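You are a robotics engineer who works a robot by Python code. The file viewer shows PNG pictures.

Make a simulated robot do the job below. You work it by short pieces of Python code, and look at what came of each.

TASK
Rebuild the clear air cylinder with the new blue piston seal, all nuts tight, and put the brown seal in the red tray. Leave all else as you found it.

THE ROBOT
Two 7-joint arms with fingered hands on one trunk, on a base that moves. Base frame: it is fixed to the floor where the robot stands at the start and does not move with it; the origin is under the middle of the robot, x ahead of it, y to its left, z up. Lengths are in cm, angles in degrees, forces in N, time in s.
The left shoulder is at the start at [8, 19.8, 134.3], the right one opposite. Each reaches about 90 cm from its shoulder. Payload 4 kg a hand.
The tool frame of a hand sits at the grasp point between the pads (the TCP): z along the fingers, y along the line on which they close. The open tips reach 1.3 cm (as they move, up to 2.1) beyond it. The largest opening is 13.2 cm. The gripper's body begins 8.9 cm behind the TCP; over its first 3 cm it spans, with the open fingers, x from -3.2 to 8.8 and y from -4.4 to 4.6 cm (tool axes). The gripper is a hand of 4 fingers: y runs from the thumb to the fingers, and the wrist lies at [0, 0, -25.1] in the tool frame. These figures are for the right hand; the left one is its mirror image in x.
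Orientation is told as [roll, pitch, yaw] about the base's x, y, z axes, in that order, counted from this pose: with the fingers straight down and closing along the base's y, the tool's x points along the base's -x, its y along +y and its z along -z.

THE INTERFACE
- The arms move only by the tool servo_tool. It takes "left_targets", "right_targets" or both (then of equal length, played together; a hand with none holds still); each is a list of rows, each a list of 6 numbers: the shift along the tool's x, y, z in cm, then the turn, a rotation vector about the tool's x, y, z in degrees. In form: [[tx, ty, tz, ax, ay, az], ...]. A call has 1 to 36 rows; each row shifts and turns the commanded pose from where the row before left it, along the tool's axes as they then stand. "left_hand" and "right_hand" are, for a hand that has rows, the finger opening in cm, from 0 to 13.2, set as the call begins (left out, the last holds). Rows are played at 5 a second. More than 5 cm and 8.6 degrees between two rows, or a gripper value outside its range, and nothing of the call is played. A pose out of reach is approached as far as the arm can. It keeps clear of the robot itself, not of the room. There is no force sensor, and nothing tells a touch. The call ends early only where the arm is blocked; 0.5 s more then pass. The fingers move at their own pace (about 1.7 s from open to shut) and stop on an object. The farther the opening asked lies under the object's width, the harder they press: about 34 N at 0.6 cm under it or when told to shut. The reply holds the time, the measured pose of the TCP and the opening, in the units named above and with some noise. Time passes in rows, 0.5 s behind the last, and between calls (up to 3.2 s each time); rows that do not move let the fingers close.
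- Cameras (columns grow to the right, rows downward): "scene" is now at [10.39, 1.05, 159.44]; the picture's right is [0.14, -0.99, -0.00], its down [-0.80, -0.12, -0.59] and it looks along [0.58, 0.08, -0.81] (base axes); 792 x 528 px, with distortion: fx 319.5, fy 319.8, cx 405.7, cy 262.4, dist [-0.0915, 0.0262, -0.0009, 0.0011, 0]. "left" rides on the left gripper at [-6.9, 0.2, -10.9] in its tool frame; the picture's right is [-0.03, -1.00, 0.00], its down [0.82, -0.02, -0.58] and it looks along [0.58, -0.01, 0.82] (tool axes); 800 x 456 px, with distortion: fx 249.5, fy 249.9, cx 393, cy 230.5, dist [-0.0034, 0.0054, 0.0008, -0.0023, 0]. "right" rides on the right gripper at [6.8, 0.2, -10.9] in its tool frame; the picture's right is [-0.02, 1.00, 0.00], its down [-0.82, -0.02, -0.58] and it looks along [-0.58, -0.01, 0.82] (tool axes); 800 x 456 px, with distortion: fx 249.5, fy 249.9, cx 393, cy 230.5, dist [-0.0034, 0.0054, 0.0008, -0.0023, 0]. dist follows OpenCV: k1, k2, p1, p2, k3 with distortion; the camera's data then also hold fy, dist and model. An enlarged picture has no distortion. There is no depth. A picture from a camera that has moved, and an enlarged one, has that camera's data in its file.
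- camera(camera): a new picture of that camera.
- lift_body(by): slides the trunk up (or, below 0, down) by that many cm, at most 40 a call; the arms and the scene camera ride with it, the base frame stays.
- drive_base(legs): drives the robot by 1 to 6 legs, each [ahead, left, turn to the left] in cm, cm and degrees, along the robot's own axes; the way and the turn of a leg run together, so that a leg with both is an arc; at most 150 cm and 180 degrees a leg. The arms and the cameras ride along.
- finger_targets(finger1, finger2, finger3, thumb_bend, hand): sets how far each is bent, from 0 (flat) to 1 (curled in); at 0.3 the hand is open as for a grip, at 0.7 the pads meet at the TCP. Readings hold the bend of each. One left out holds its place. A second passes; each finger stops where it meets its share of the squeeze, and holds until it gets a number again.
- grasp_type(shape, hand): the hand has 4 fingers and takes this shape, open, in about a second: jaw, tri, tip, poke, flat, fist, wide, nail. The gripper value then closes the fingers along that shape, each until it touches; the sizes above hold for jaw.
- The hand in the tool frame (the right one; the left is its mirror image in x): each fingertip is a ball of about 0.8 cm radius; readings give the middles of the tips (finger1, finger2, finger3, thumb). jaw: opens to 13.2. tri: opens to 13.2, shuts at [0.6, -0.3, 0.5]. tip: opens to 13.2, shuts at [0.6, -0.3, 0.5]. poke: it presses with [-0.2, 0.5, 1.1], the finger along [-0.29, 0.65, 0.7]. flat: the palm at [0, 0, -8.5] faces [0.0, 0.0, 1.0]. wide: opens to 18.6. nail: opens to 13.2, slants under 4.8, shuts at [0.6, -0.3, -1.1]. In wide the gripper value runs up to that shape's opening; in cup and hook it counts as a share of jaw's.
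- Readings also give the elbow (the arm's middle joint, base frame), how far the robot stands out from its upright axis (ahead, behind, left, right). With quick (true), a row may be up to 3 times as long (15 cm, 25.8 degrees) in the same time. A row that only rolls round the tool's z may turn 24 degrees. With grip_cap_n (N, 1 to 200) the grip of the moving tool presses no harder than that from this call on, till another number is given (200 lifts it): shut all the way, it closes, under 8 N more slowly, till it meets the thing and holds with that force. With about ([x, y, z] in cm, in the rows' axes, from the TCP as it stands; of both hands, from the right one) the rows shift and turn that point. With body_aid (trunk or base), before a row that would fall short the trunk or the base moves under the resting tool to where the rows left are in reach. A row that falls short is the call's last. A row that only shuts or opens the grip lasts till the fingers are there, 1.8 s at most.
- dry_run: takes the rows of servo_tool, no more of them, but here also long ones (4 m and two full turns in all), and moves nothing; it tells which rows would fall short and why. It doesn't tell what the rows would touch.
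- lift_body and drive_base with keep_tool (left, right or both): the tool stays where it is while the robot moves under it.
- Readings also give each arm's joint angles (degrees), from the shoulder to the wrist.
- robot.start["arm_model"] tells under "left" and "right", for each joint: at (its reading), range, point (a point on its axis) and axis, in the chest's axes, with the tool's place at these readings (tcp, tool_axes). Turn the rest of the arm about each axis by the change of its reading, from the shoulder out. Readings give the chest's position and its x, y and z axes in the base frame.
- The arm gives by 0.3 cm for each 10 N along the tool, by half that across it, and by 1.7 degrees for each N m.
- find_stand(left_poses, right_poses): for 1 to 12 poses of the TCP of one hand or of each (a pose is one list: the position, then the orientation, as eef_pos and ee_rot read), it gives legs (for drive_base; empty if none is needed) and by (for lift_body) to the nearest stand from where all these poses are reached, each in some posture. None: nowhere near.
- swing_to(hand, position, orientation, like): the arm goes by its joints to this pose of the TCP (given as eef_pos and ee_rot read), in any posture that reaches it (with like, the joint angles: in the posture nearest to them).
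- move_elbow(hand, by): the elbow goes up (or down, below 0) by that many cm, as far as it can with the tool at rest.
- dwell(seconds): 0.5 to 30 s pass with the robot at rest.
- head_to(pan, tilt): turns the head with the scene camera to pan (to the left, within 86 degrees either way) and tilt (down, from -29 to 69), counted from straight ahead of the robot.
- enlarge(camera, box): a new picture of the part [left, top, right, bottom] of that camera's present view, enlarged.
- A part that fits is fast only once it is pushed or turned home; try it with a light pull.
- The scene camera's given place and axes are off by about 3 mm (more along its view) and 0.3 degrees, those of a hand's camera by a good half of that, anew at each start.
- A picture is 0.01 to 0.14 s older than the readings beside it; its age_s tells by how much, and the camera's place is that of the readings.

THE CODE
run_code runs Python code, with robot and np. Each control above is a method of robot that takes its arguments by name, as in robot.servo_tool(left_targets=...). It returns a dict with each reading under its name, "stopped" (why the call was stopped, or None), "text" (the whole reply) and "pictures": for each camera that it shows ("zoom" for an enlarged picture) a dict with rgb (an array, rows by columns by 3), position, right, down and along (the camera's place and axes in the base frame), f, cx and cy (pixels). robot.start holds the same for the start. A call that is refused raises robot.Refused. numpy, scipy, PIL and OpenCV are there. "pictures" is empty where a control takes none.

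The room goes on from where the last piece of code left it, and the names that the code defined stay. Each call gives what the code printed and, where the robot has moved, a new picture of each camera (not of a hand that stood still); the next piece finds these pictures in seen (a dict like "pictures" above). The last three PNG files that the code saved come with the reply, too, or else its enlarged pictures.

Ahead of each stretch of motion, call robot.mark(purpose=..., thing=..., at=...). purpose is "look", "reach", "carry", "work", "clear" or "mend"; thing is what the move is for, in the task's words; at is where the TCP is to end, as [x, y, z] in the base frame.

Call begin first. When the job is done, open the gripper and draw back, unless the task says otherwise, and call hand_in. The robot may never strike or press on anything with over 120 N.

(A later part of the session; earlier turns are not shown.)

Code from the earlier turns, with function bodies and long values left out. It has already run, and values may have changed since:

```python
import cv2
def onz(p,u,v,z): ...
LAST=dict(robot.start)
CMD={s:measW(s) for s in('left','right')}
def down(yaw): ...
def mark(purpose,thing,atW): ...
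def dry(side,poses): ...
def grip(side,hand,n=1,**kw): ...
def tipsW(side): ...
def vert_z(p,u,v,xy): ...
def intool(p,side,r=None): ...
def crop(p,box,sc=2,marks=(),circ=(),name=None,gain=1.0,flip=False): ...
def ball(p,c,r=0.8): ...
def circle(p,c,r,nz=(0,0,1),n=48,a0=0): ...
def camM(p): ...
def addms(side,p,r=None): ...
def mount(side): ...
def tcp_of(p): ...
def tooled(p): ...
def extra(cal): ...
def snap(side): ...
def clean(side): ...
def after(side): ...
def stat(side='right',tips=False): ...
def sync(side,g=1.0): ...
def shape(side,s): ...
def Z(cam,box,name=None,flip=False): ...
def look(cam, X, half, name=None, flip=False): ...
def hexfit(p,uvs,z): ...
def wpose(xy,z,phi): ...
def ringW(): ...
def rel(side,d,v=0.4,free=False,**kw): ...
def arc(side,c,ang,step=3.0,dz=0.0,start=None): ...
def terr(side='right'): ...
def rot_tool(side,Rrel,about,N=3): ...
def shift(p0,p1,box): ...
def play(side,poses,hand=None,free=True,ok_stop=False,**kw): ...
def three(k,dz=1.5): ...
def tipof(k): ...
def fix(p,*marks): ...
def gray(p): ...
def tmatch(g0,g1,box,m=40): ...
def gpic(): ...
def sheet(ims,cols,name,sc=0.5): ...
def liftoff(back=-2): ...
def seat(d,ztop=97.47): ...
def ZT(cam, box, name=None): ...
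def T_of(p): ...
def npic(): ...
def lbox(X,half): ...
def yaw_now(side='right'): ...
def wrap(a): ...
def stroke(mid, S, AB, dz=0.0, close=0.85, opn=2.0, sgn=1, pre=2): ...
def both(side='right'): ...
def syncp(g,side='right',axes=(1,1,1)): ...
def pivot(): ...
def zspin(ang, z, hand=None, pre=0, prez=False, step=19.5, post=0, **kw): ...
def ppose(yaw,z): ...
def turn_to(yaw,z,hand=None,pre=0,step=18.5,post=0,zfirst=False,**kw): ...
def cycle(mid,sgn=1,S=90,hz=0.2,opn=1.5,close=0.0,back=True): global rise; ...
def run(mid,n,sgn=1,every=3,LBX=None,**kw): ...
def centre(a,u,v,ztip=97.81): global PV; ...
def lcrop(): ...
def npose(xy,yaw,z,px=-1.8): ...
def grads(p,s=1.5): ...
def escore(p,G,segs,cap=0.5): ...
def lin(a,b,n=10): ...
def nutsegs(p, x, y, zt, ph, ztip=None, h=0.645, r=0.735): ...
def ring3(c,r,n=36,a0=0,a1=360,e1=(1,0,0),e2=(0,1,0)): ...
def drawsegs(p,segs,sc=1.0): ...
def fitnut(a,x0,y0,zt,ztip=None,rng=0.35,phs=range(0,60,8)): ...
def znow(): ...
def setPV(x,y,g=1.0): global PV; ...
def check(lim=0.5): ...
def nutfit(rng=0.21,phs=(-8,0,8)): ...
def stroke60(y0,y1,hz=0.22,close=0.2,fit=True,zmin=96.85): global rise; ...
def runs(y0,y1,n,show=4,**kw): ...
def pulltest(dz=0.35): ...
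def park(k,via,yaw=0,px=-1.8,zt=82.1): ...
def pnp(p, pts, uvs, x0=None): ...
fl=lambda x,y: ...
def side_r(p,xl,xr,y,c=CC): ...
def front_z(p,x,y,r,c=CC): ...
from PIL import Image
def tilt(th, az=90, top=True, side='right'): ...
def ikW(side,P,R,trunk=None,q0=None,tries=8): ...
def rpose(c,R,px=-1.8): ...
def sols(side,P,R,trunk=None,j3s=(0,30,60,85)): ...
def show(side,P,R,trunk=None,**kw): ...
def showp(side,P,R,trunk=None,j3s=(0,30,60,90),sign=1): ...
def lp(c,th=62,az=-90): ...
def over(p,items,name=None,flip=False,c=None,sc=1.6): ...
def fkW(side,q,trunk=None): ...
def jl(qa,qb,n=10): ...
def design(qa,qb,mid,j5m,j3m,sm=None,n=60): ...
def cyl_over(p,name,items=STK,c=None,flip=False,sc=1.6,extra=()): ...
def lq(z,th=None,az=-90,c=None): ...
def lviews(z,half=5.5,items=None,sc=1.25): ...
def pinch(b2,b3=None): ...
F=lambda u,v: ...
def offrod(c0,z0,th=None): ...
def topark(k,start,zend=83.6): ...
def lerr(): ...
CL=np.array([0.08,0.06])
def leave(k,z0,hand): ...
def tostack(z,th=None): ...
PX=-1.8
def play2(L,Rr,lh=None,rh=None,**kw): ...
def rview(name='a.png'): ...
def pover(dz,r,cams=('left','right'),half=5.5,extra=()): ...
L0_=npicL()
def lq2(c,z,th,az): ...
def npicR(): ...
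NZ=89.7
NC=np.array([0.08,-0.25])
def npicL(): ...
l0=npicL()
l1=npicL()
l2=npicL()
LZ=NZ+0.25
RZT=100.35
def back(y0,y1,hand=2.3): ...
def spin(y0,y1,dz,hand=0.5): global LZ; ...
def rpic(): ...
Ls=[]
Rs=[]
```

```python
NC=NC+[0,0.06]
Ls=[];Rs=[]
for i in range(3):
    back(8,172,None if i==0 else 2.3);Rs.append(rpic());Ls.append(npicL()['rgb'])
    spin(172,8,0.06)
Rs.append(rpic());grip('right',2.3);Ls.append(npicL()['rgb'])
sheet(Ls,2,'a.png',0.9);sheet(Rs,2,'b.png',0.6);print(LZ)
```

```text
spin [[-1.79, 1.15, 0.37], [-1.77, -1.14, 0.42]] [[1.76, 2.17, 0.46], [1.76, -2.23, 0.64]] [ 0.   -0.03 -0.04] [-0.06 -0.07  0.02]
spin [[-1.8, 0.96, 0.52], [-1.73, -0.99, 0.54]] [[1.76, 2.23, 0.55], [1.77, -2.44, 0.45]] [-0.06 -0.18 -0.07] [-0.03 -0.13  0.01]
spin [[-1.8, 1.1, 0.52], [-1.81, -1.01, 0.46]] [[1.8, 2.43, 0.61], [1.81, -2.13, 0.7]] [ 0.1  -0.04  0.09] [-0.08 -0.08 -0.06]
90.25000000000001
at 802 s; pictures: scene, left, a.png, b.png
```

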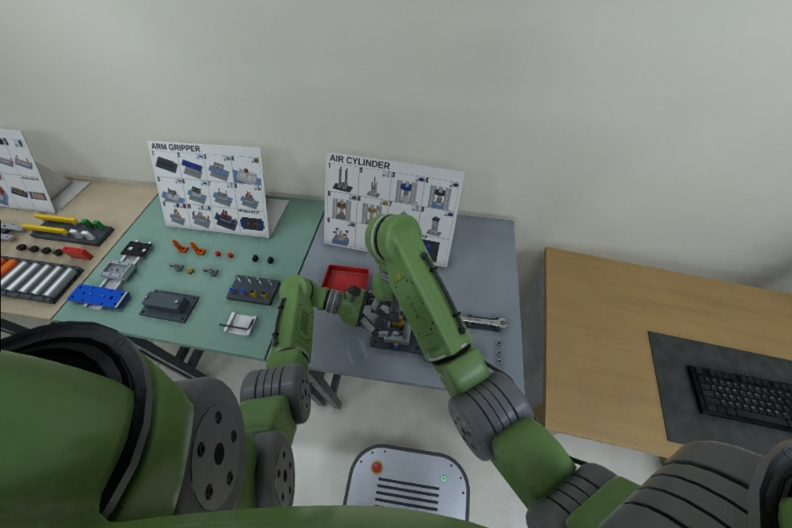

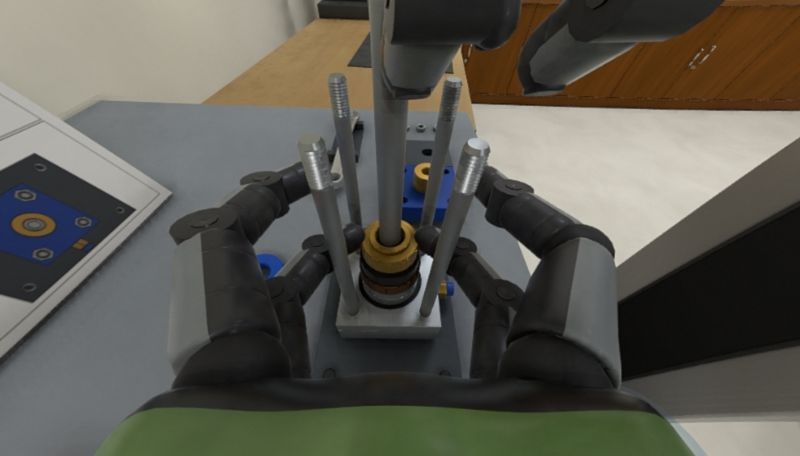

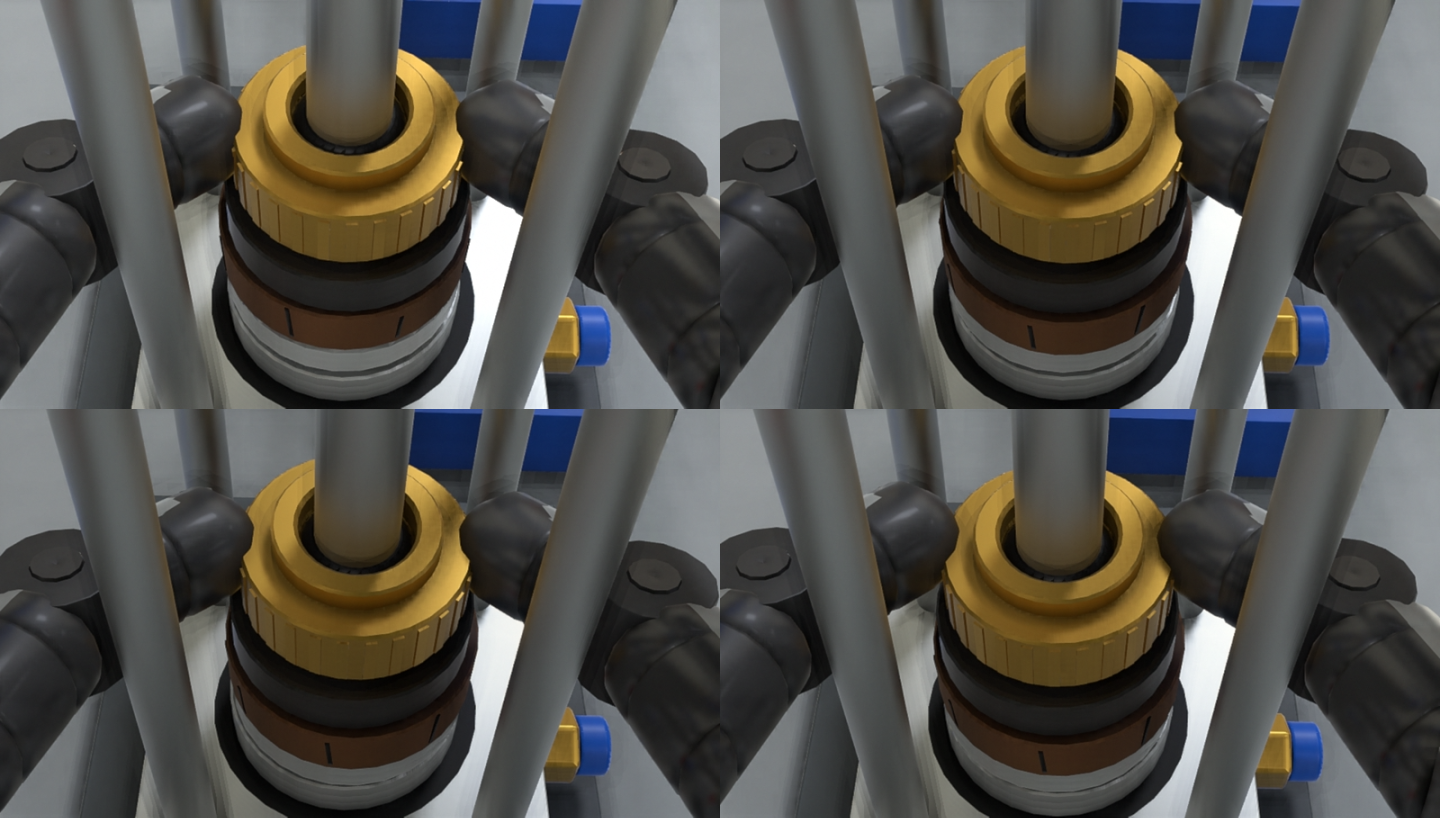

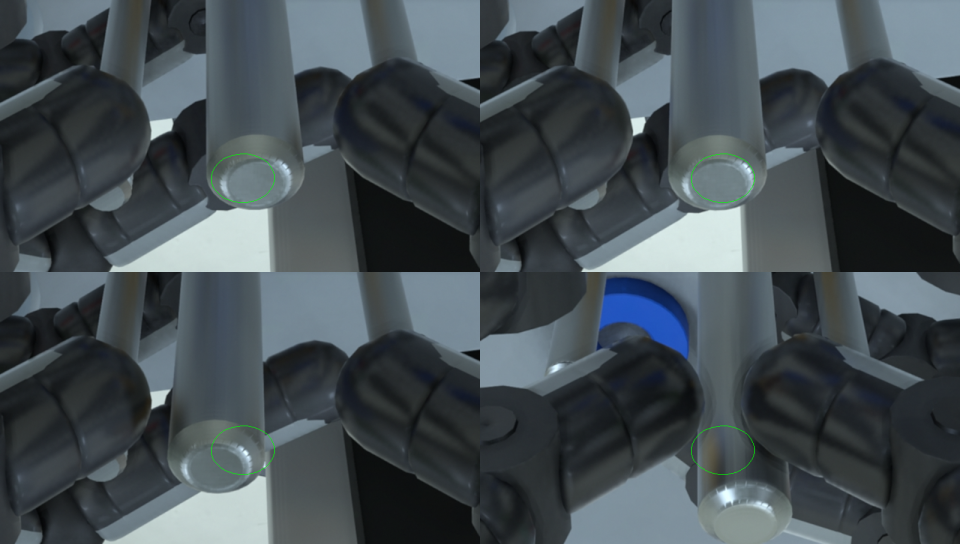

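```python
mark('mend','brass nut',CMD['left'][0])
pinch(0.575);back(8,172,None)
def stackpic(name='a.png',rise=0.0):
    p=Z('left',[352,212,434,300]);H,Wd=p['rgb'].shape[:2];Image.fromarray(p['rgb']).resize((int(Wd*2),int(H*2)),Image.BICUBIC).save(name);return p
p=stackpic();r=rview('b.png');c=look('right',np.r_[CL,89],4,'c.png');print(p['rgb'].shape)
```

```text
tips [[1.82, 2.97, 0.56], [1.82, -3.0, 0.58]] [0.48, 0.57, 0.57, 0.48] 7.51 None
(454, 800, 3)
at 805 s; pictures: scene, right, a.png, b.png, c.png
```

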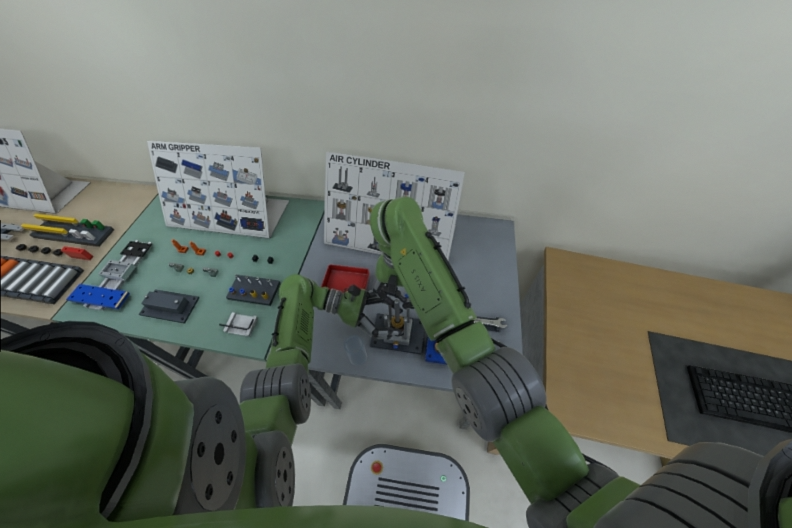

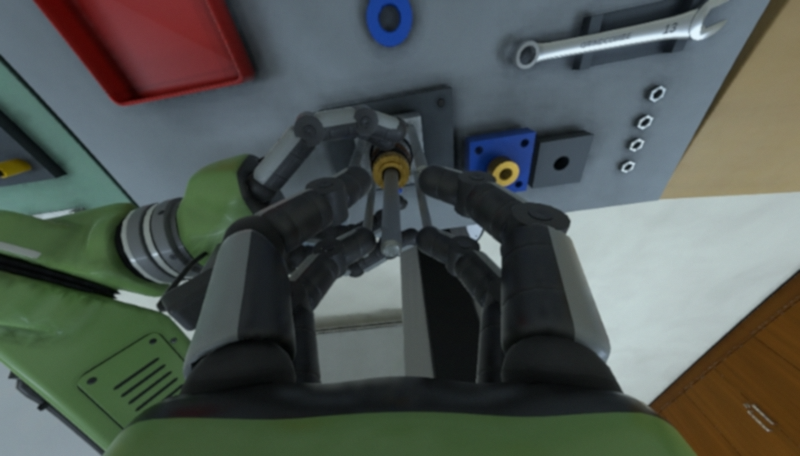

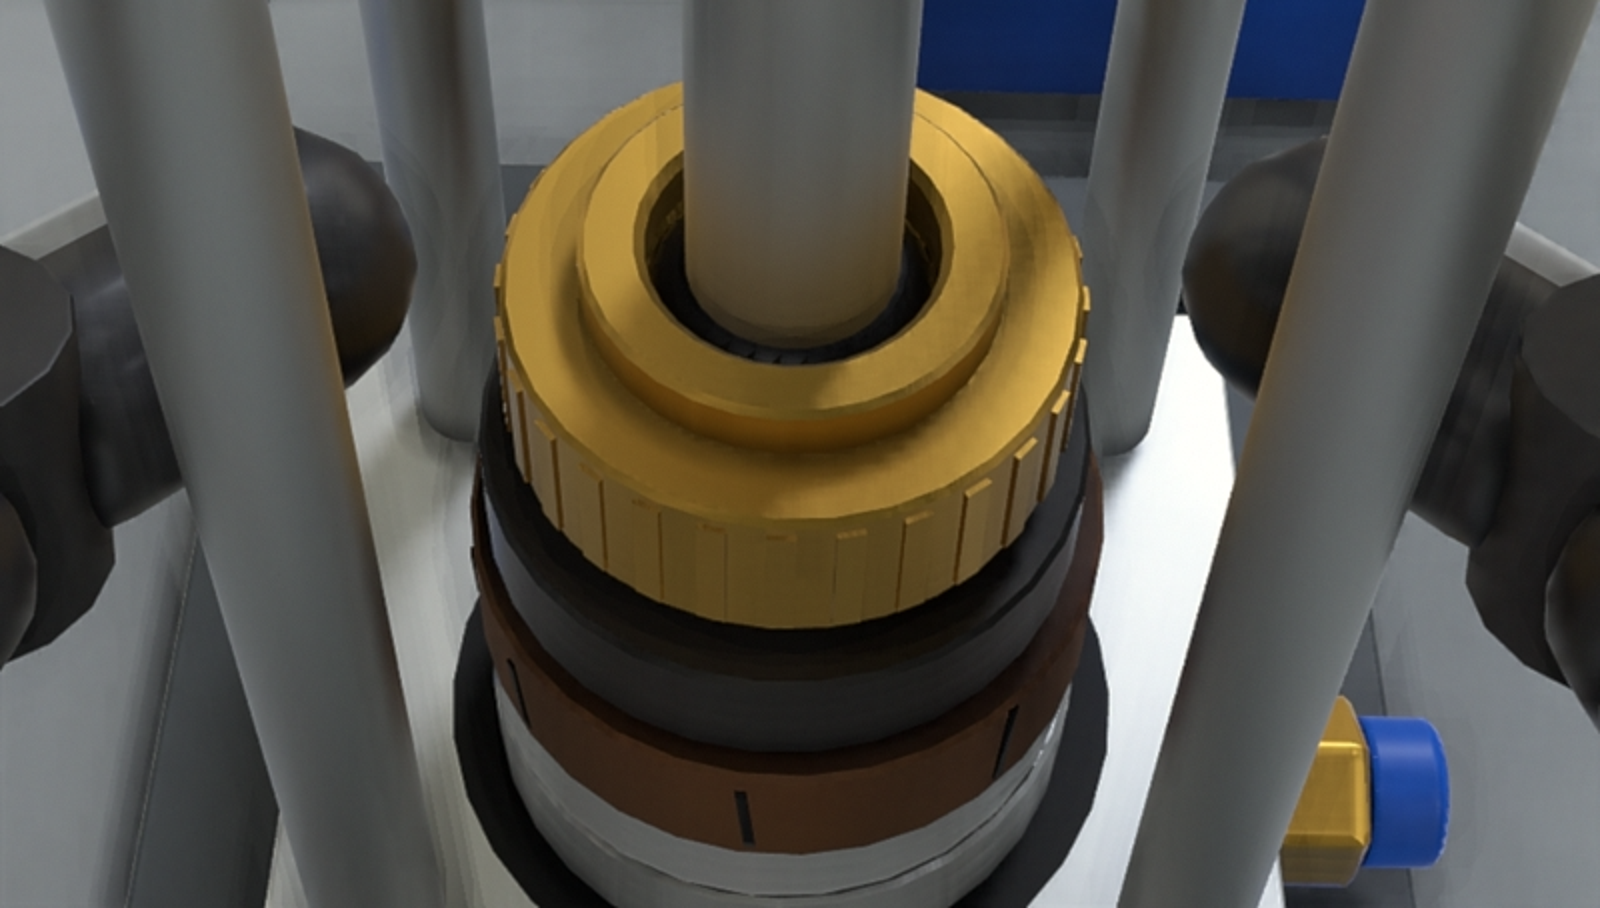

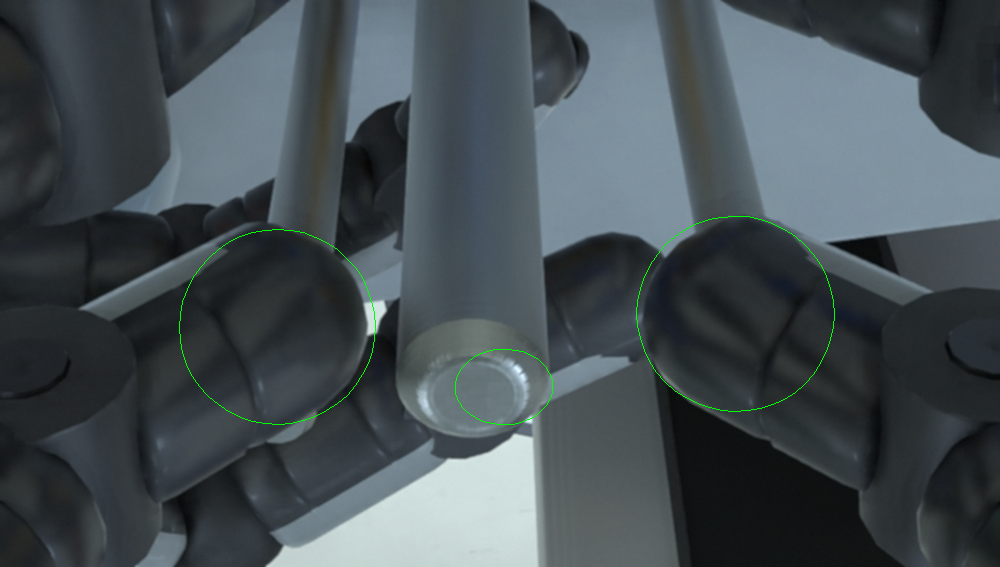

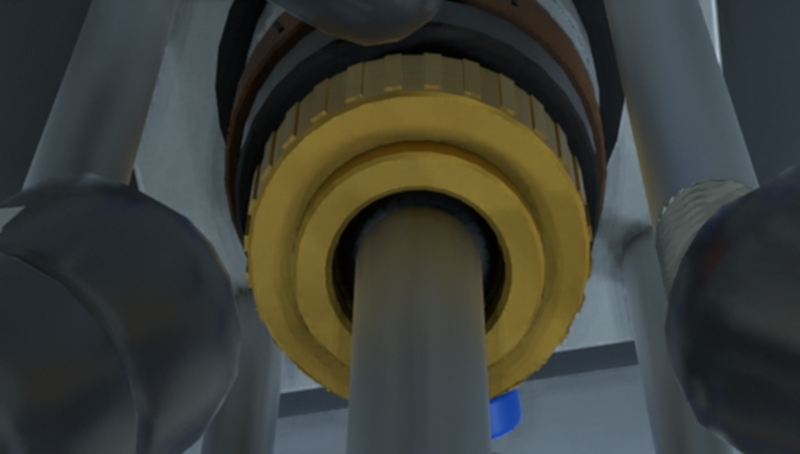

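```python
PCUR=p
def toWpic(p,pose):
    P,R=pose;q=dict(p);q['position']=P+R@p['position']
    for k in('right','down','along'): q[k]=R@p[k]
    return q
REFT=toWpic(L0_,lq(89.78,75,c=[0.12,-0.07]))
im=np.asarray(crop(REFT,(200,0,600,454),3));Image.fromarray(im).save('a.png')
im=np.asarray(crop(PCUR,(200,0,600,454),3));Image.fromarray(im).save('b.png')
```

```text
at 805 s; pictures: a.png, b.png
```

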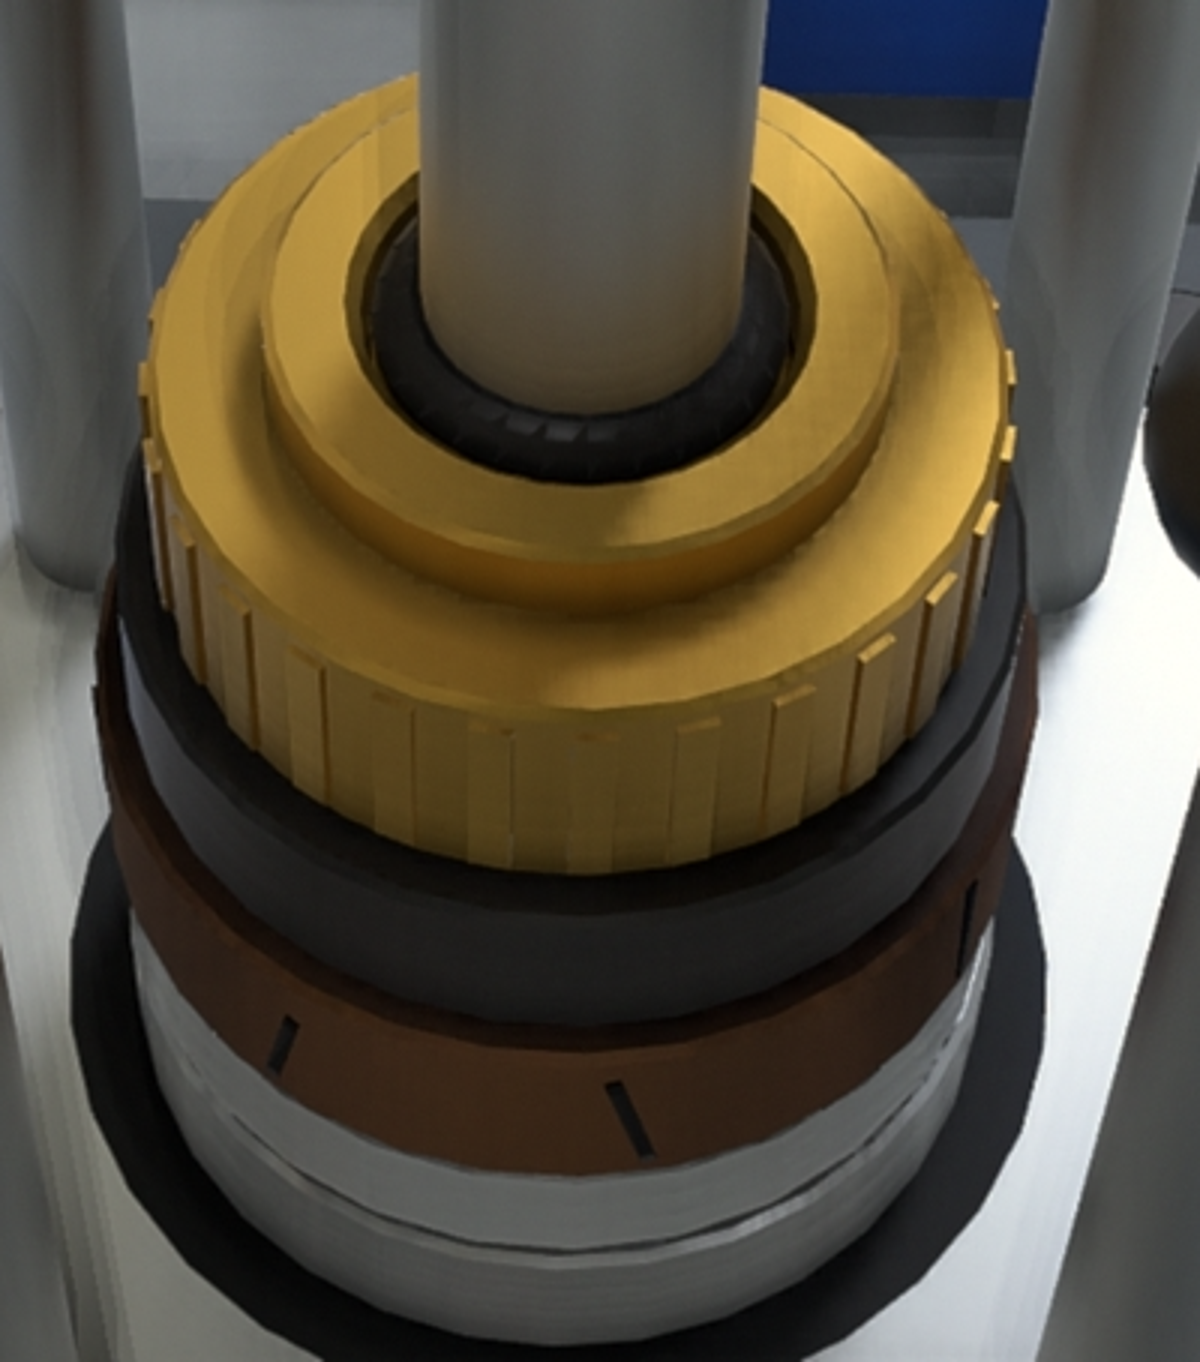

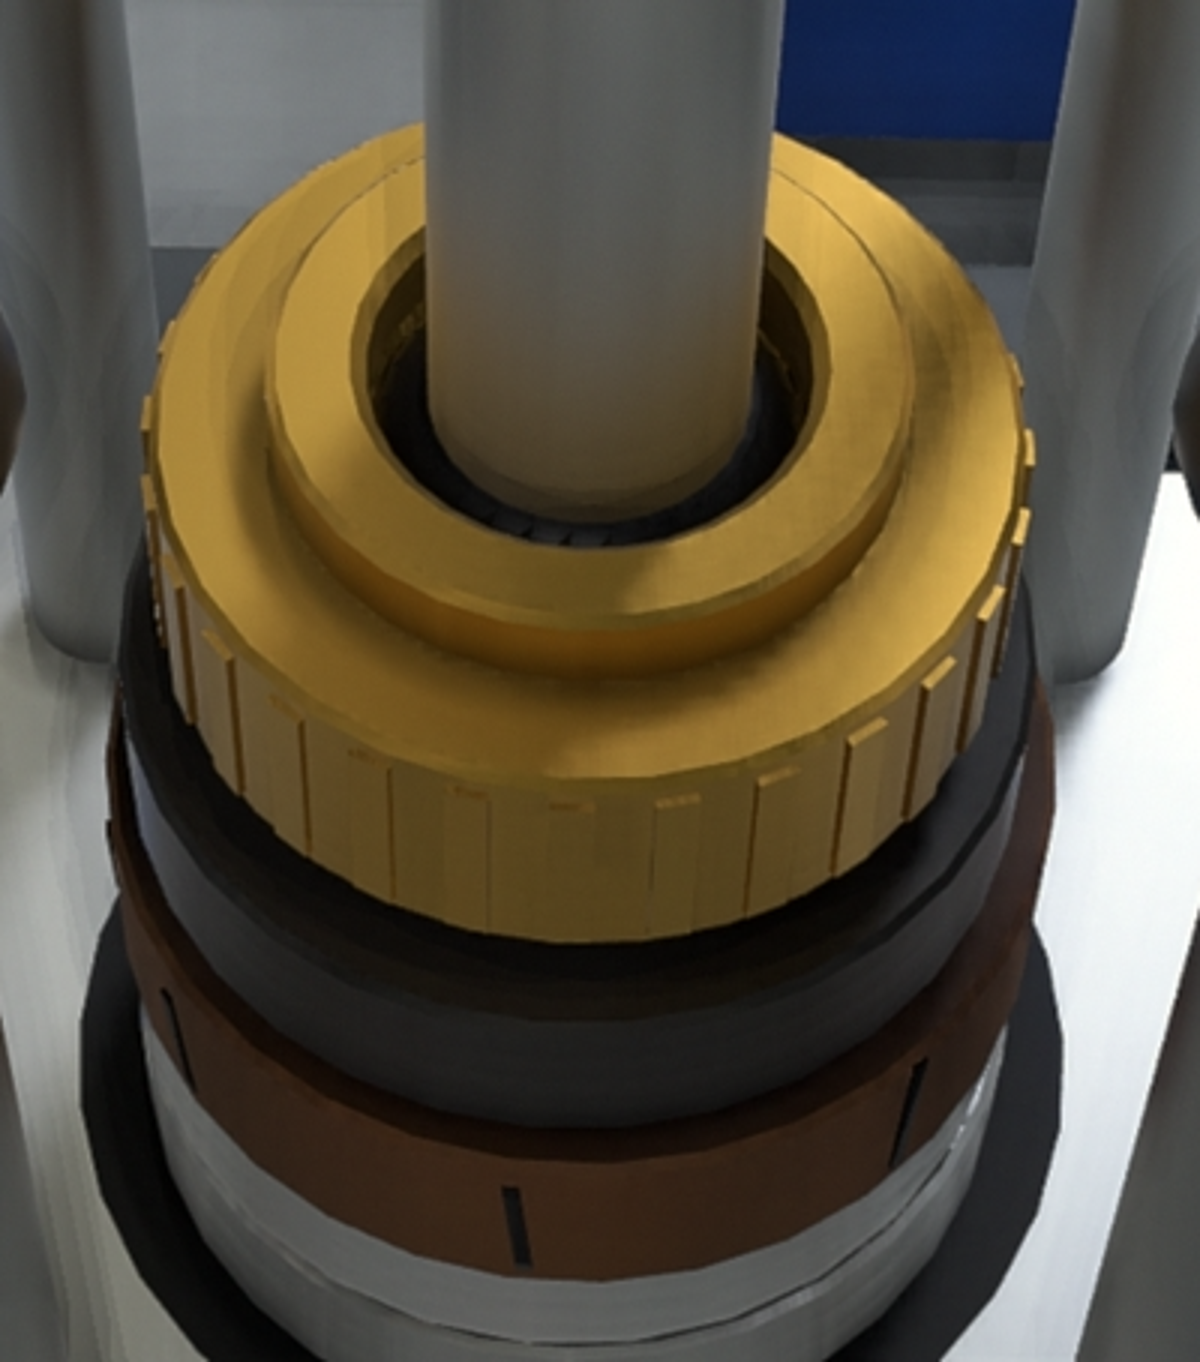

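```python
def stackm(p):
    im=p['rgb'].astype(float);H,Wd=im.shape[:2]
    gold=(im[...,0]>70)&(im[...,1]>0.58*im[...,0])&(im[...,2]<0.55*im[...,1])
    n,lab,st,ce=cv2.connectedComponentsWithStats(cv2.morphologyEx(gold.astype(np.uint8),cv2.MORPH_OPEN,np.ones((3,3),np.uint8)))
    k=1+np.argmax(st[1:,4]);m=lab==k;vs,us=np.nonzero(m);vb=vs.max()
    ub=us[vs>=vb-14];u=(ub.min()+ub.max())/2
    col=im[:,int(u)-12:int(u)+13];g=np.median(col[...,0]-col[...,2],1);v1=vb-6+np.argmin(np.gradient(g)[vb-6:vb+6])
    b=np.median(col[...,2],1);v2=v1+60+np.argmax(np.gradient(cv2.GaussianBlur(b[:,None],(0,0),1)[:,0])[v1+60:min(v1+135,H-2)])
    return u,v1,v2
def nutstate(p,z0=87.1,off=0):
    u,v1,v2=stackm(p);c=onz(p,u,v2,z0)-[0,1.97,0];zb=vert_z(p,u,v1,c[:2]+[0,1.66])
    return c,zb[2]
c,ZB0=nutstate(REFT);print(stackm(REFT),c,ZB0)
c,zb=nutstate(PCUR);print(stackm(PCUR),c,zb-ZB0)
P,R=clean('left');print('pinch centre',P+R@np.array([1.8,0,0.6]),CMD['left'][0]+CMD['left'][1]@np.array([1.8,0,.63]))
```

```text
(np.float64(395.0), np.int64(290), np.int64(391)) [ 0.   -0.39 87.1 ] 88.90694441663538
(np.float64(395.0), np.int64(314), np.int64(426)) [ 0.03 -0.33 87.1 ] 0.3007945755251882
pinch centre [ 0.05 -0.29 90.34] [ 0.08 -0.19 90.25]
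at 805 s; pictures: none, as the robot has not moved
```

```python
NC=np.array([0.12,-0.14]);PV=np.array([0.13,-0.08]);rise=0.30
def cycle(n=2,y0=172,y1=8,pitch=0.15,b=0.622,lift=0.15):
    global LZ
    sg=1 if y1<y0 else -1
    LZ=89.66+rise
    play2([lq2(NC,LZ,75,-90)],[ppose(y0,RZT)])
    pinch(b);Ls=[npicL()['rgb']];Rs=[rpic()];LZ+=lift
    for i in range(n):
        if i: back(y1,y0);Rs.append(rpic())
        spin(y0,y1,sg*pitch*150/360);Ls.append(npicL()['rgb']);Rs.append(rpic())
    back(y1,y0);Ls.append(npicL()['rgb'])
    sheet(Ls,2,'a.png',0.8);sheet(Rs,2,'b.png',0.6)
def release():
    global rise
    pinch(0.575);p=stackpic('c.png');c,zb=nutstate(p);P,R=clean('left');rise=zb-ZB0
    off=c[:2]+[0.1,0.12]-(P+R@np.array([1.8,0,0.6]))[:2];print('rise',round(rise,3),'nut off pinch',off.round(2));return off
mark('work','brass nut',ppose(8,RZT)[0])
cycle();off=release()
```

```text
tips [[1.77, 2.23, 0.6], [1.79, -2.23, 0.64]] [0.48, 0.61, 0.61, 0.48] 7.51 None
spin [[-1.77, 1.12, 0.44], [-1.76, -0.93, 0.37]] [[1.81, 2.3, 0.52], [1.84, -2.2, 0.49]] [-0.08 -0.16  0.02] [-0.05 -0.17 -0.06]
spin [[-1.79, 1.09, 0.49], [-1.84, -1.14, 0.36]] [[1.81, 2.3, 0.52], [1.84, -2.2, 0.49]] [-0.01 -0.12  0.06] [ 0.02 -0.17 -0.05]
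tips [[1.84, 2.96, 0.48], [1.75, -3.03, 0.53]] [0.48, 0.56, 0.57, 0.48] 7.51 None
rise 0.397 nut off pinch [0.03 0.07]
at 819 s; pictures: scene, a.png, b.png, c.png
```

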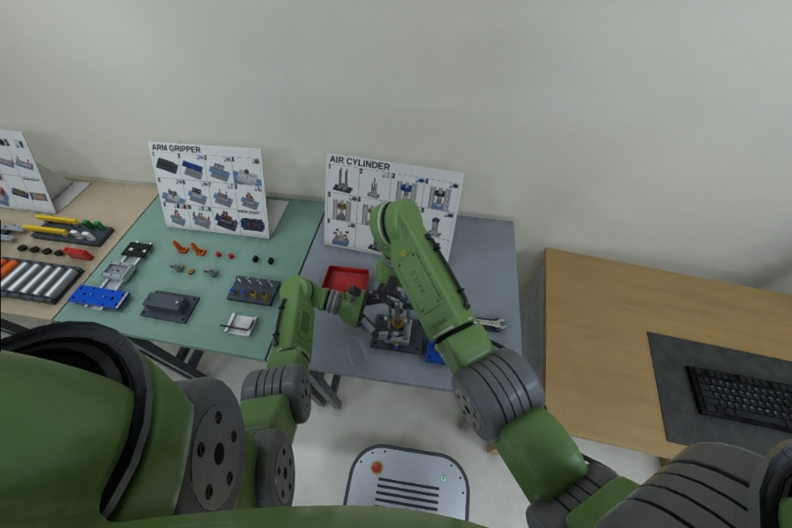

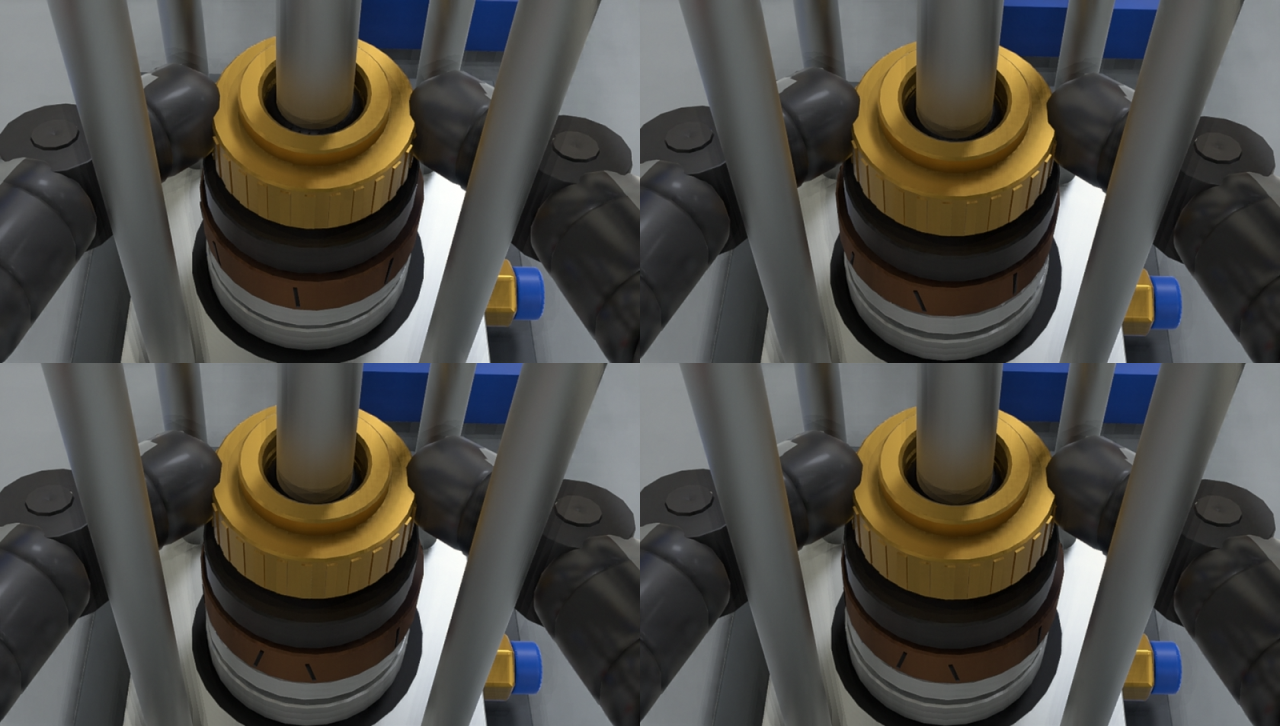

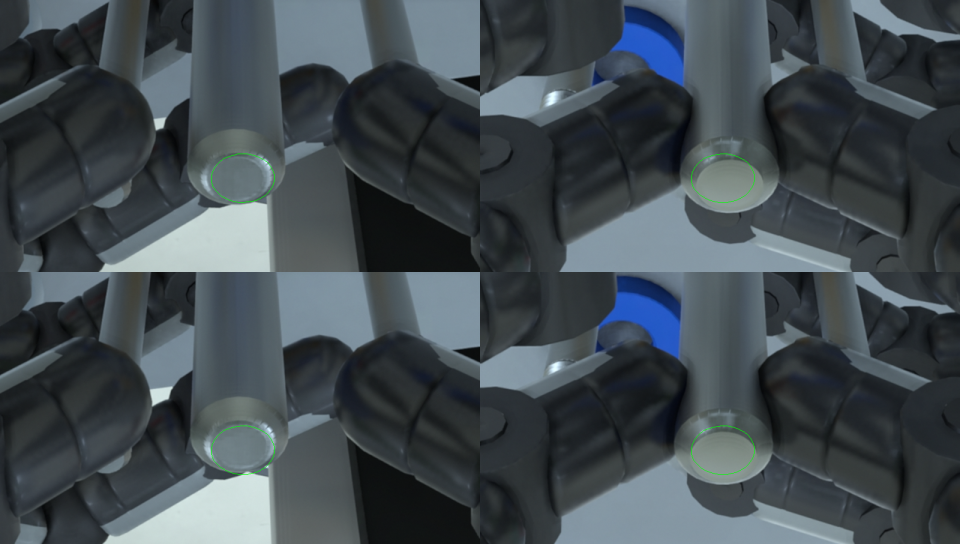

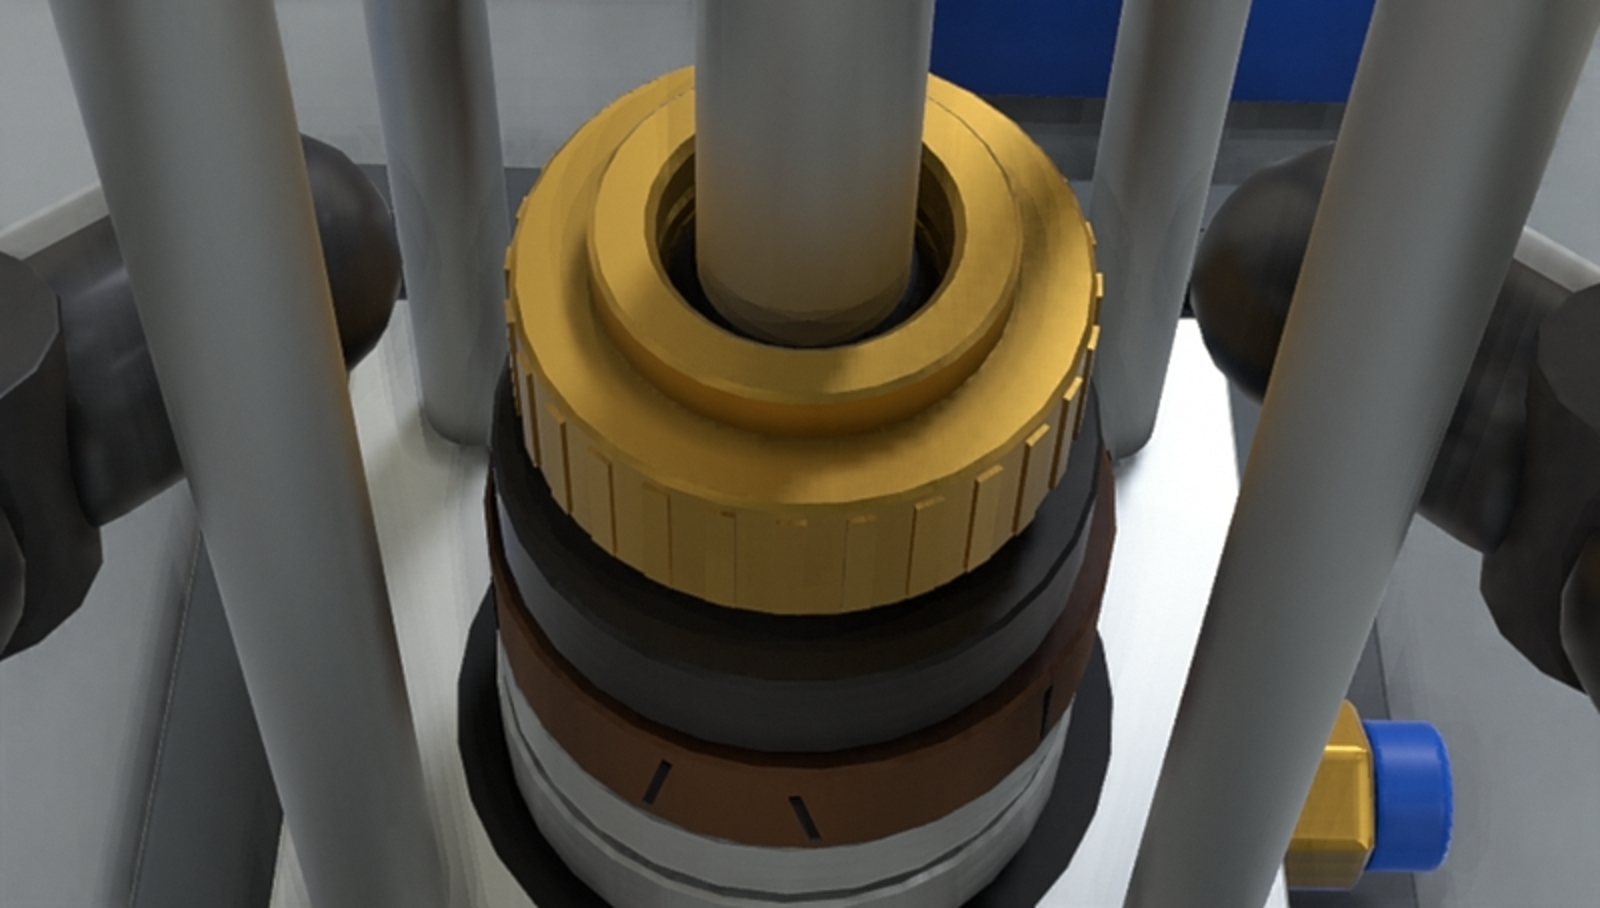

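```python
cycle(pitch=0.125)
p=stackpic('c.png');c,zb=nutstate(p);print(c,zb-ZB0)
```

```text
tips [[1.8, 2.11, 0.56], [1.77, -2.21, 0.63]] [0.48, 0.61, 0.62, 0.48] 7.51 None
spin [[-1.8, 0.97, 0.58], [-1.74, -1.02, 0.59]] [[1.81, 2.03, 0.58], [1.76, -2.25, 0.64]] [-0.12 -0.11 -0.01] [-0.07 -0.12  0.01]
spin [[-1.86, 1.08, 0.36], [-1.87, -1.1, 0.45]] [[1.82, 2.24, 0.57], [1.81, -2.12, 0.5]] [-0.04 -0.2   0.02] [-0.1  -0.17 -0.13]
[-0.01 -0.36 87.1 ] 0.6715682736817286
at 833 s; pictures: scene, a.png, b.png, c.png
```

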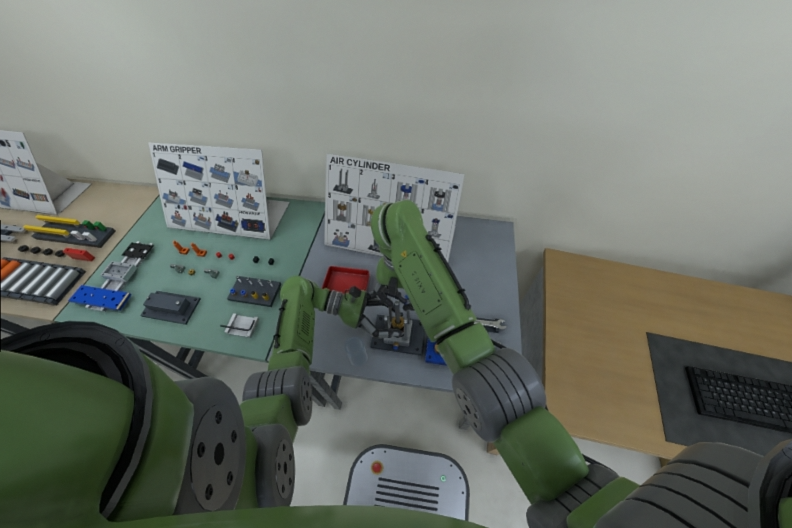

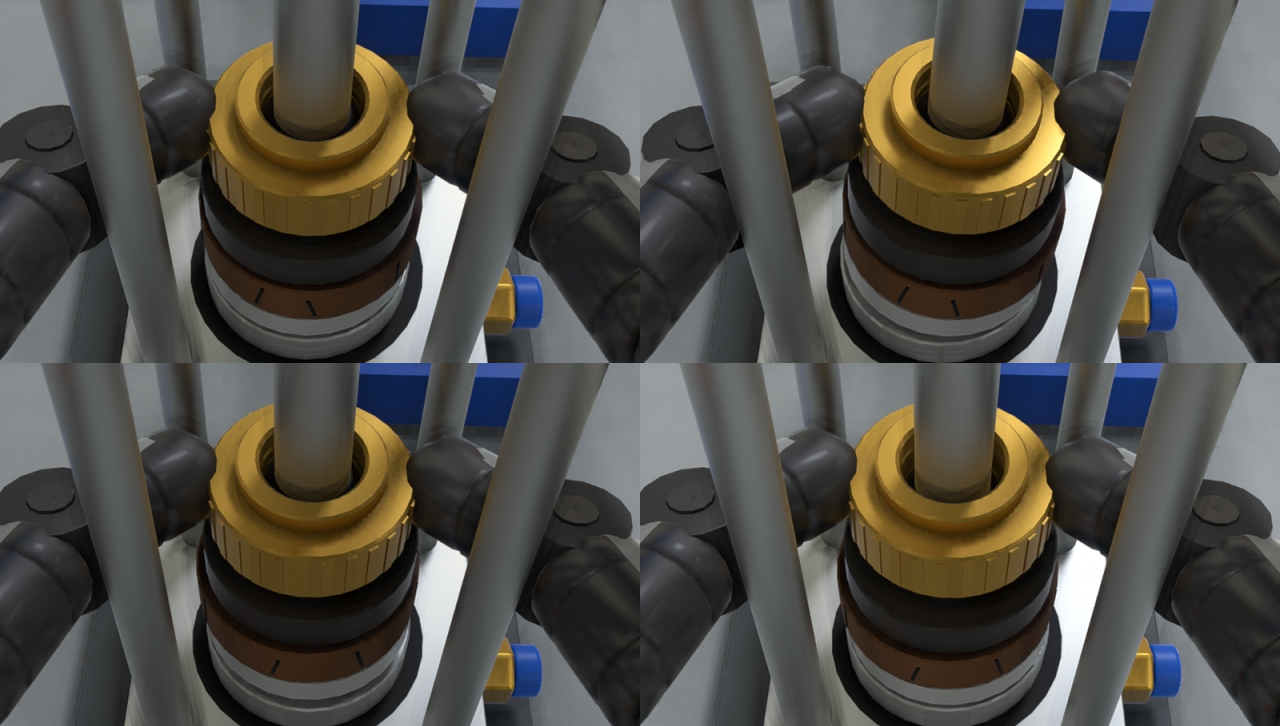

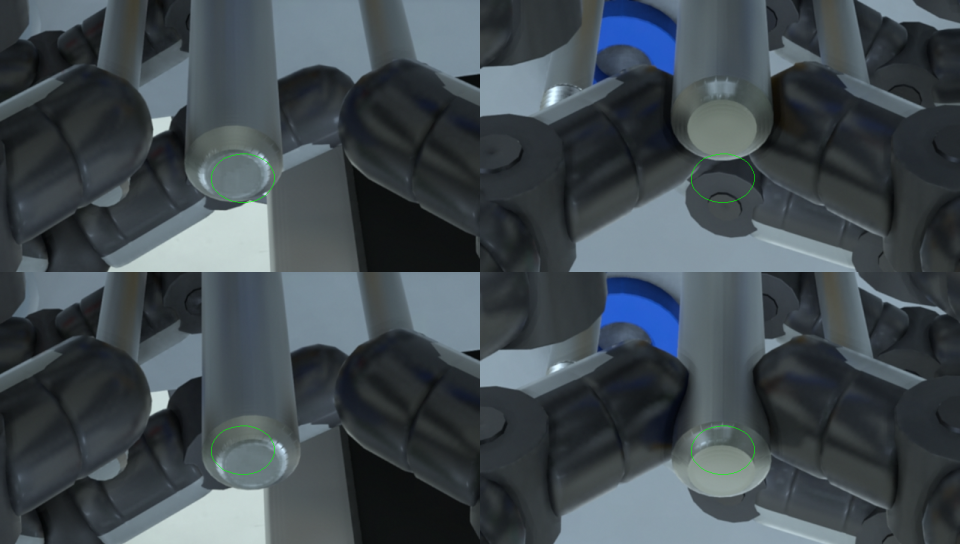

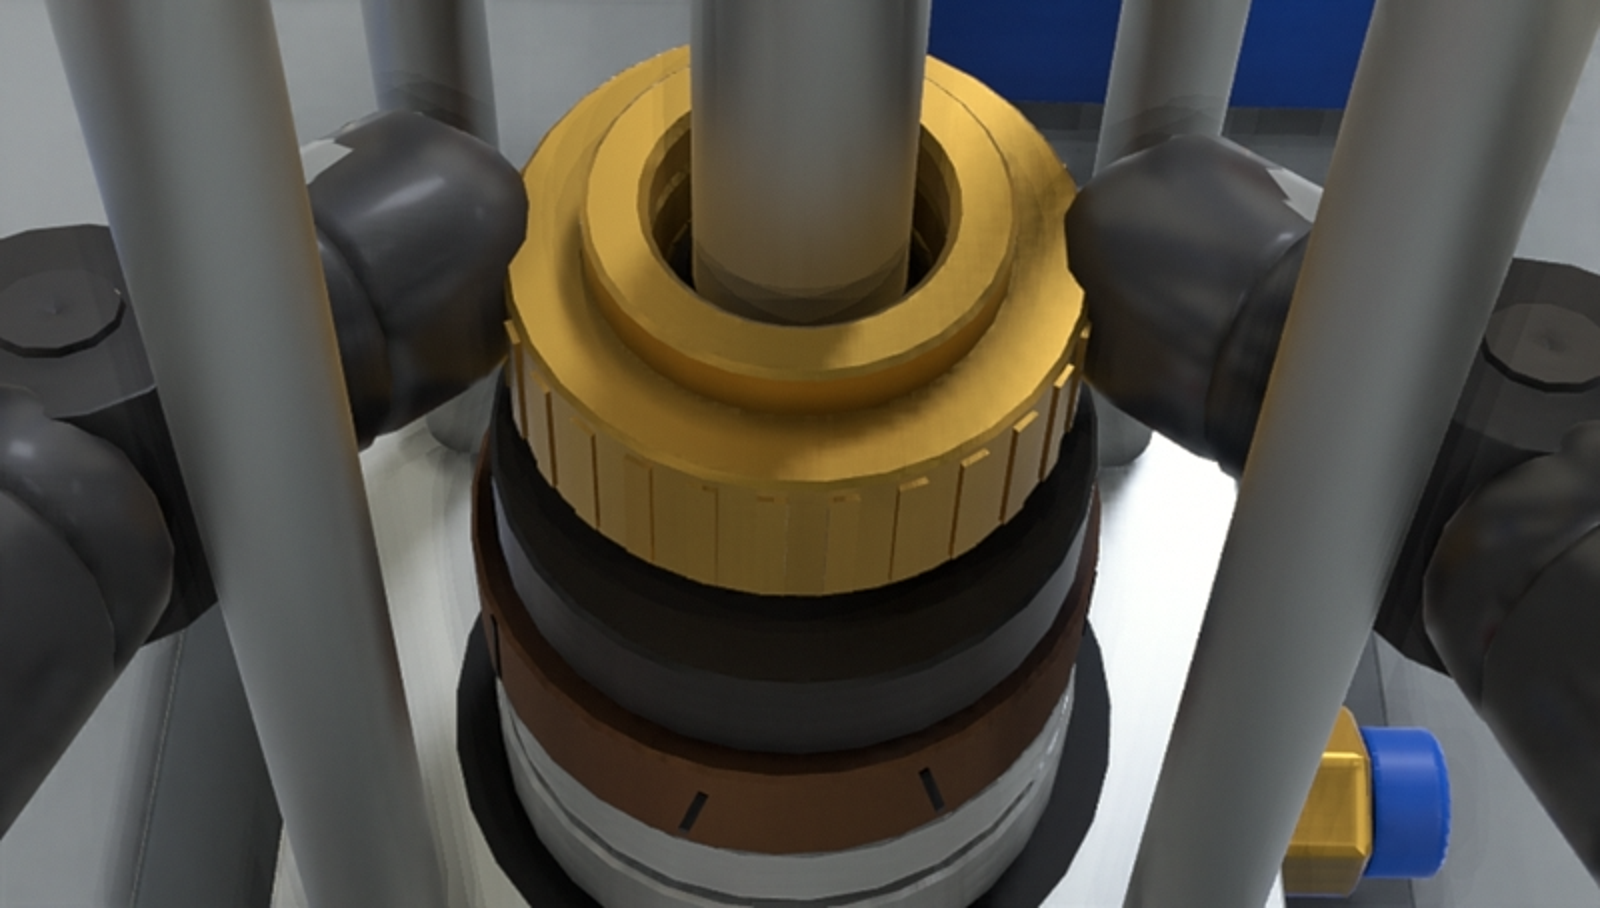

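```python
play('left',[lq2(NC,LZ+d,75,-90) for d in(0.25,0.5)],free=False);LZ+=0.5
p=stackpic('c.png');print(lerr(),LAST['left_fingertips'][1:3]);rview('b.png')
```

```text
[-0.05 -0.26  0.06] [[1.82, 2.24, 0.57], [1.81, -2.12, 0.5]]
at 834 s; pictures: scene, left, c.png, b.png
```

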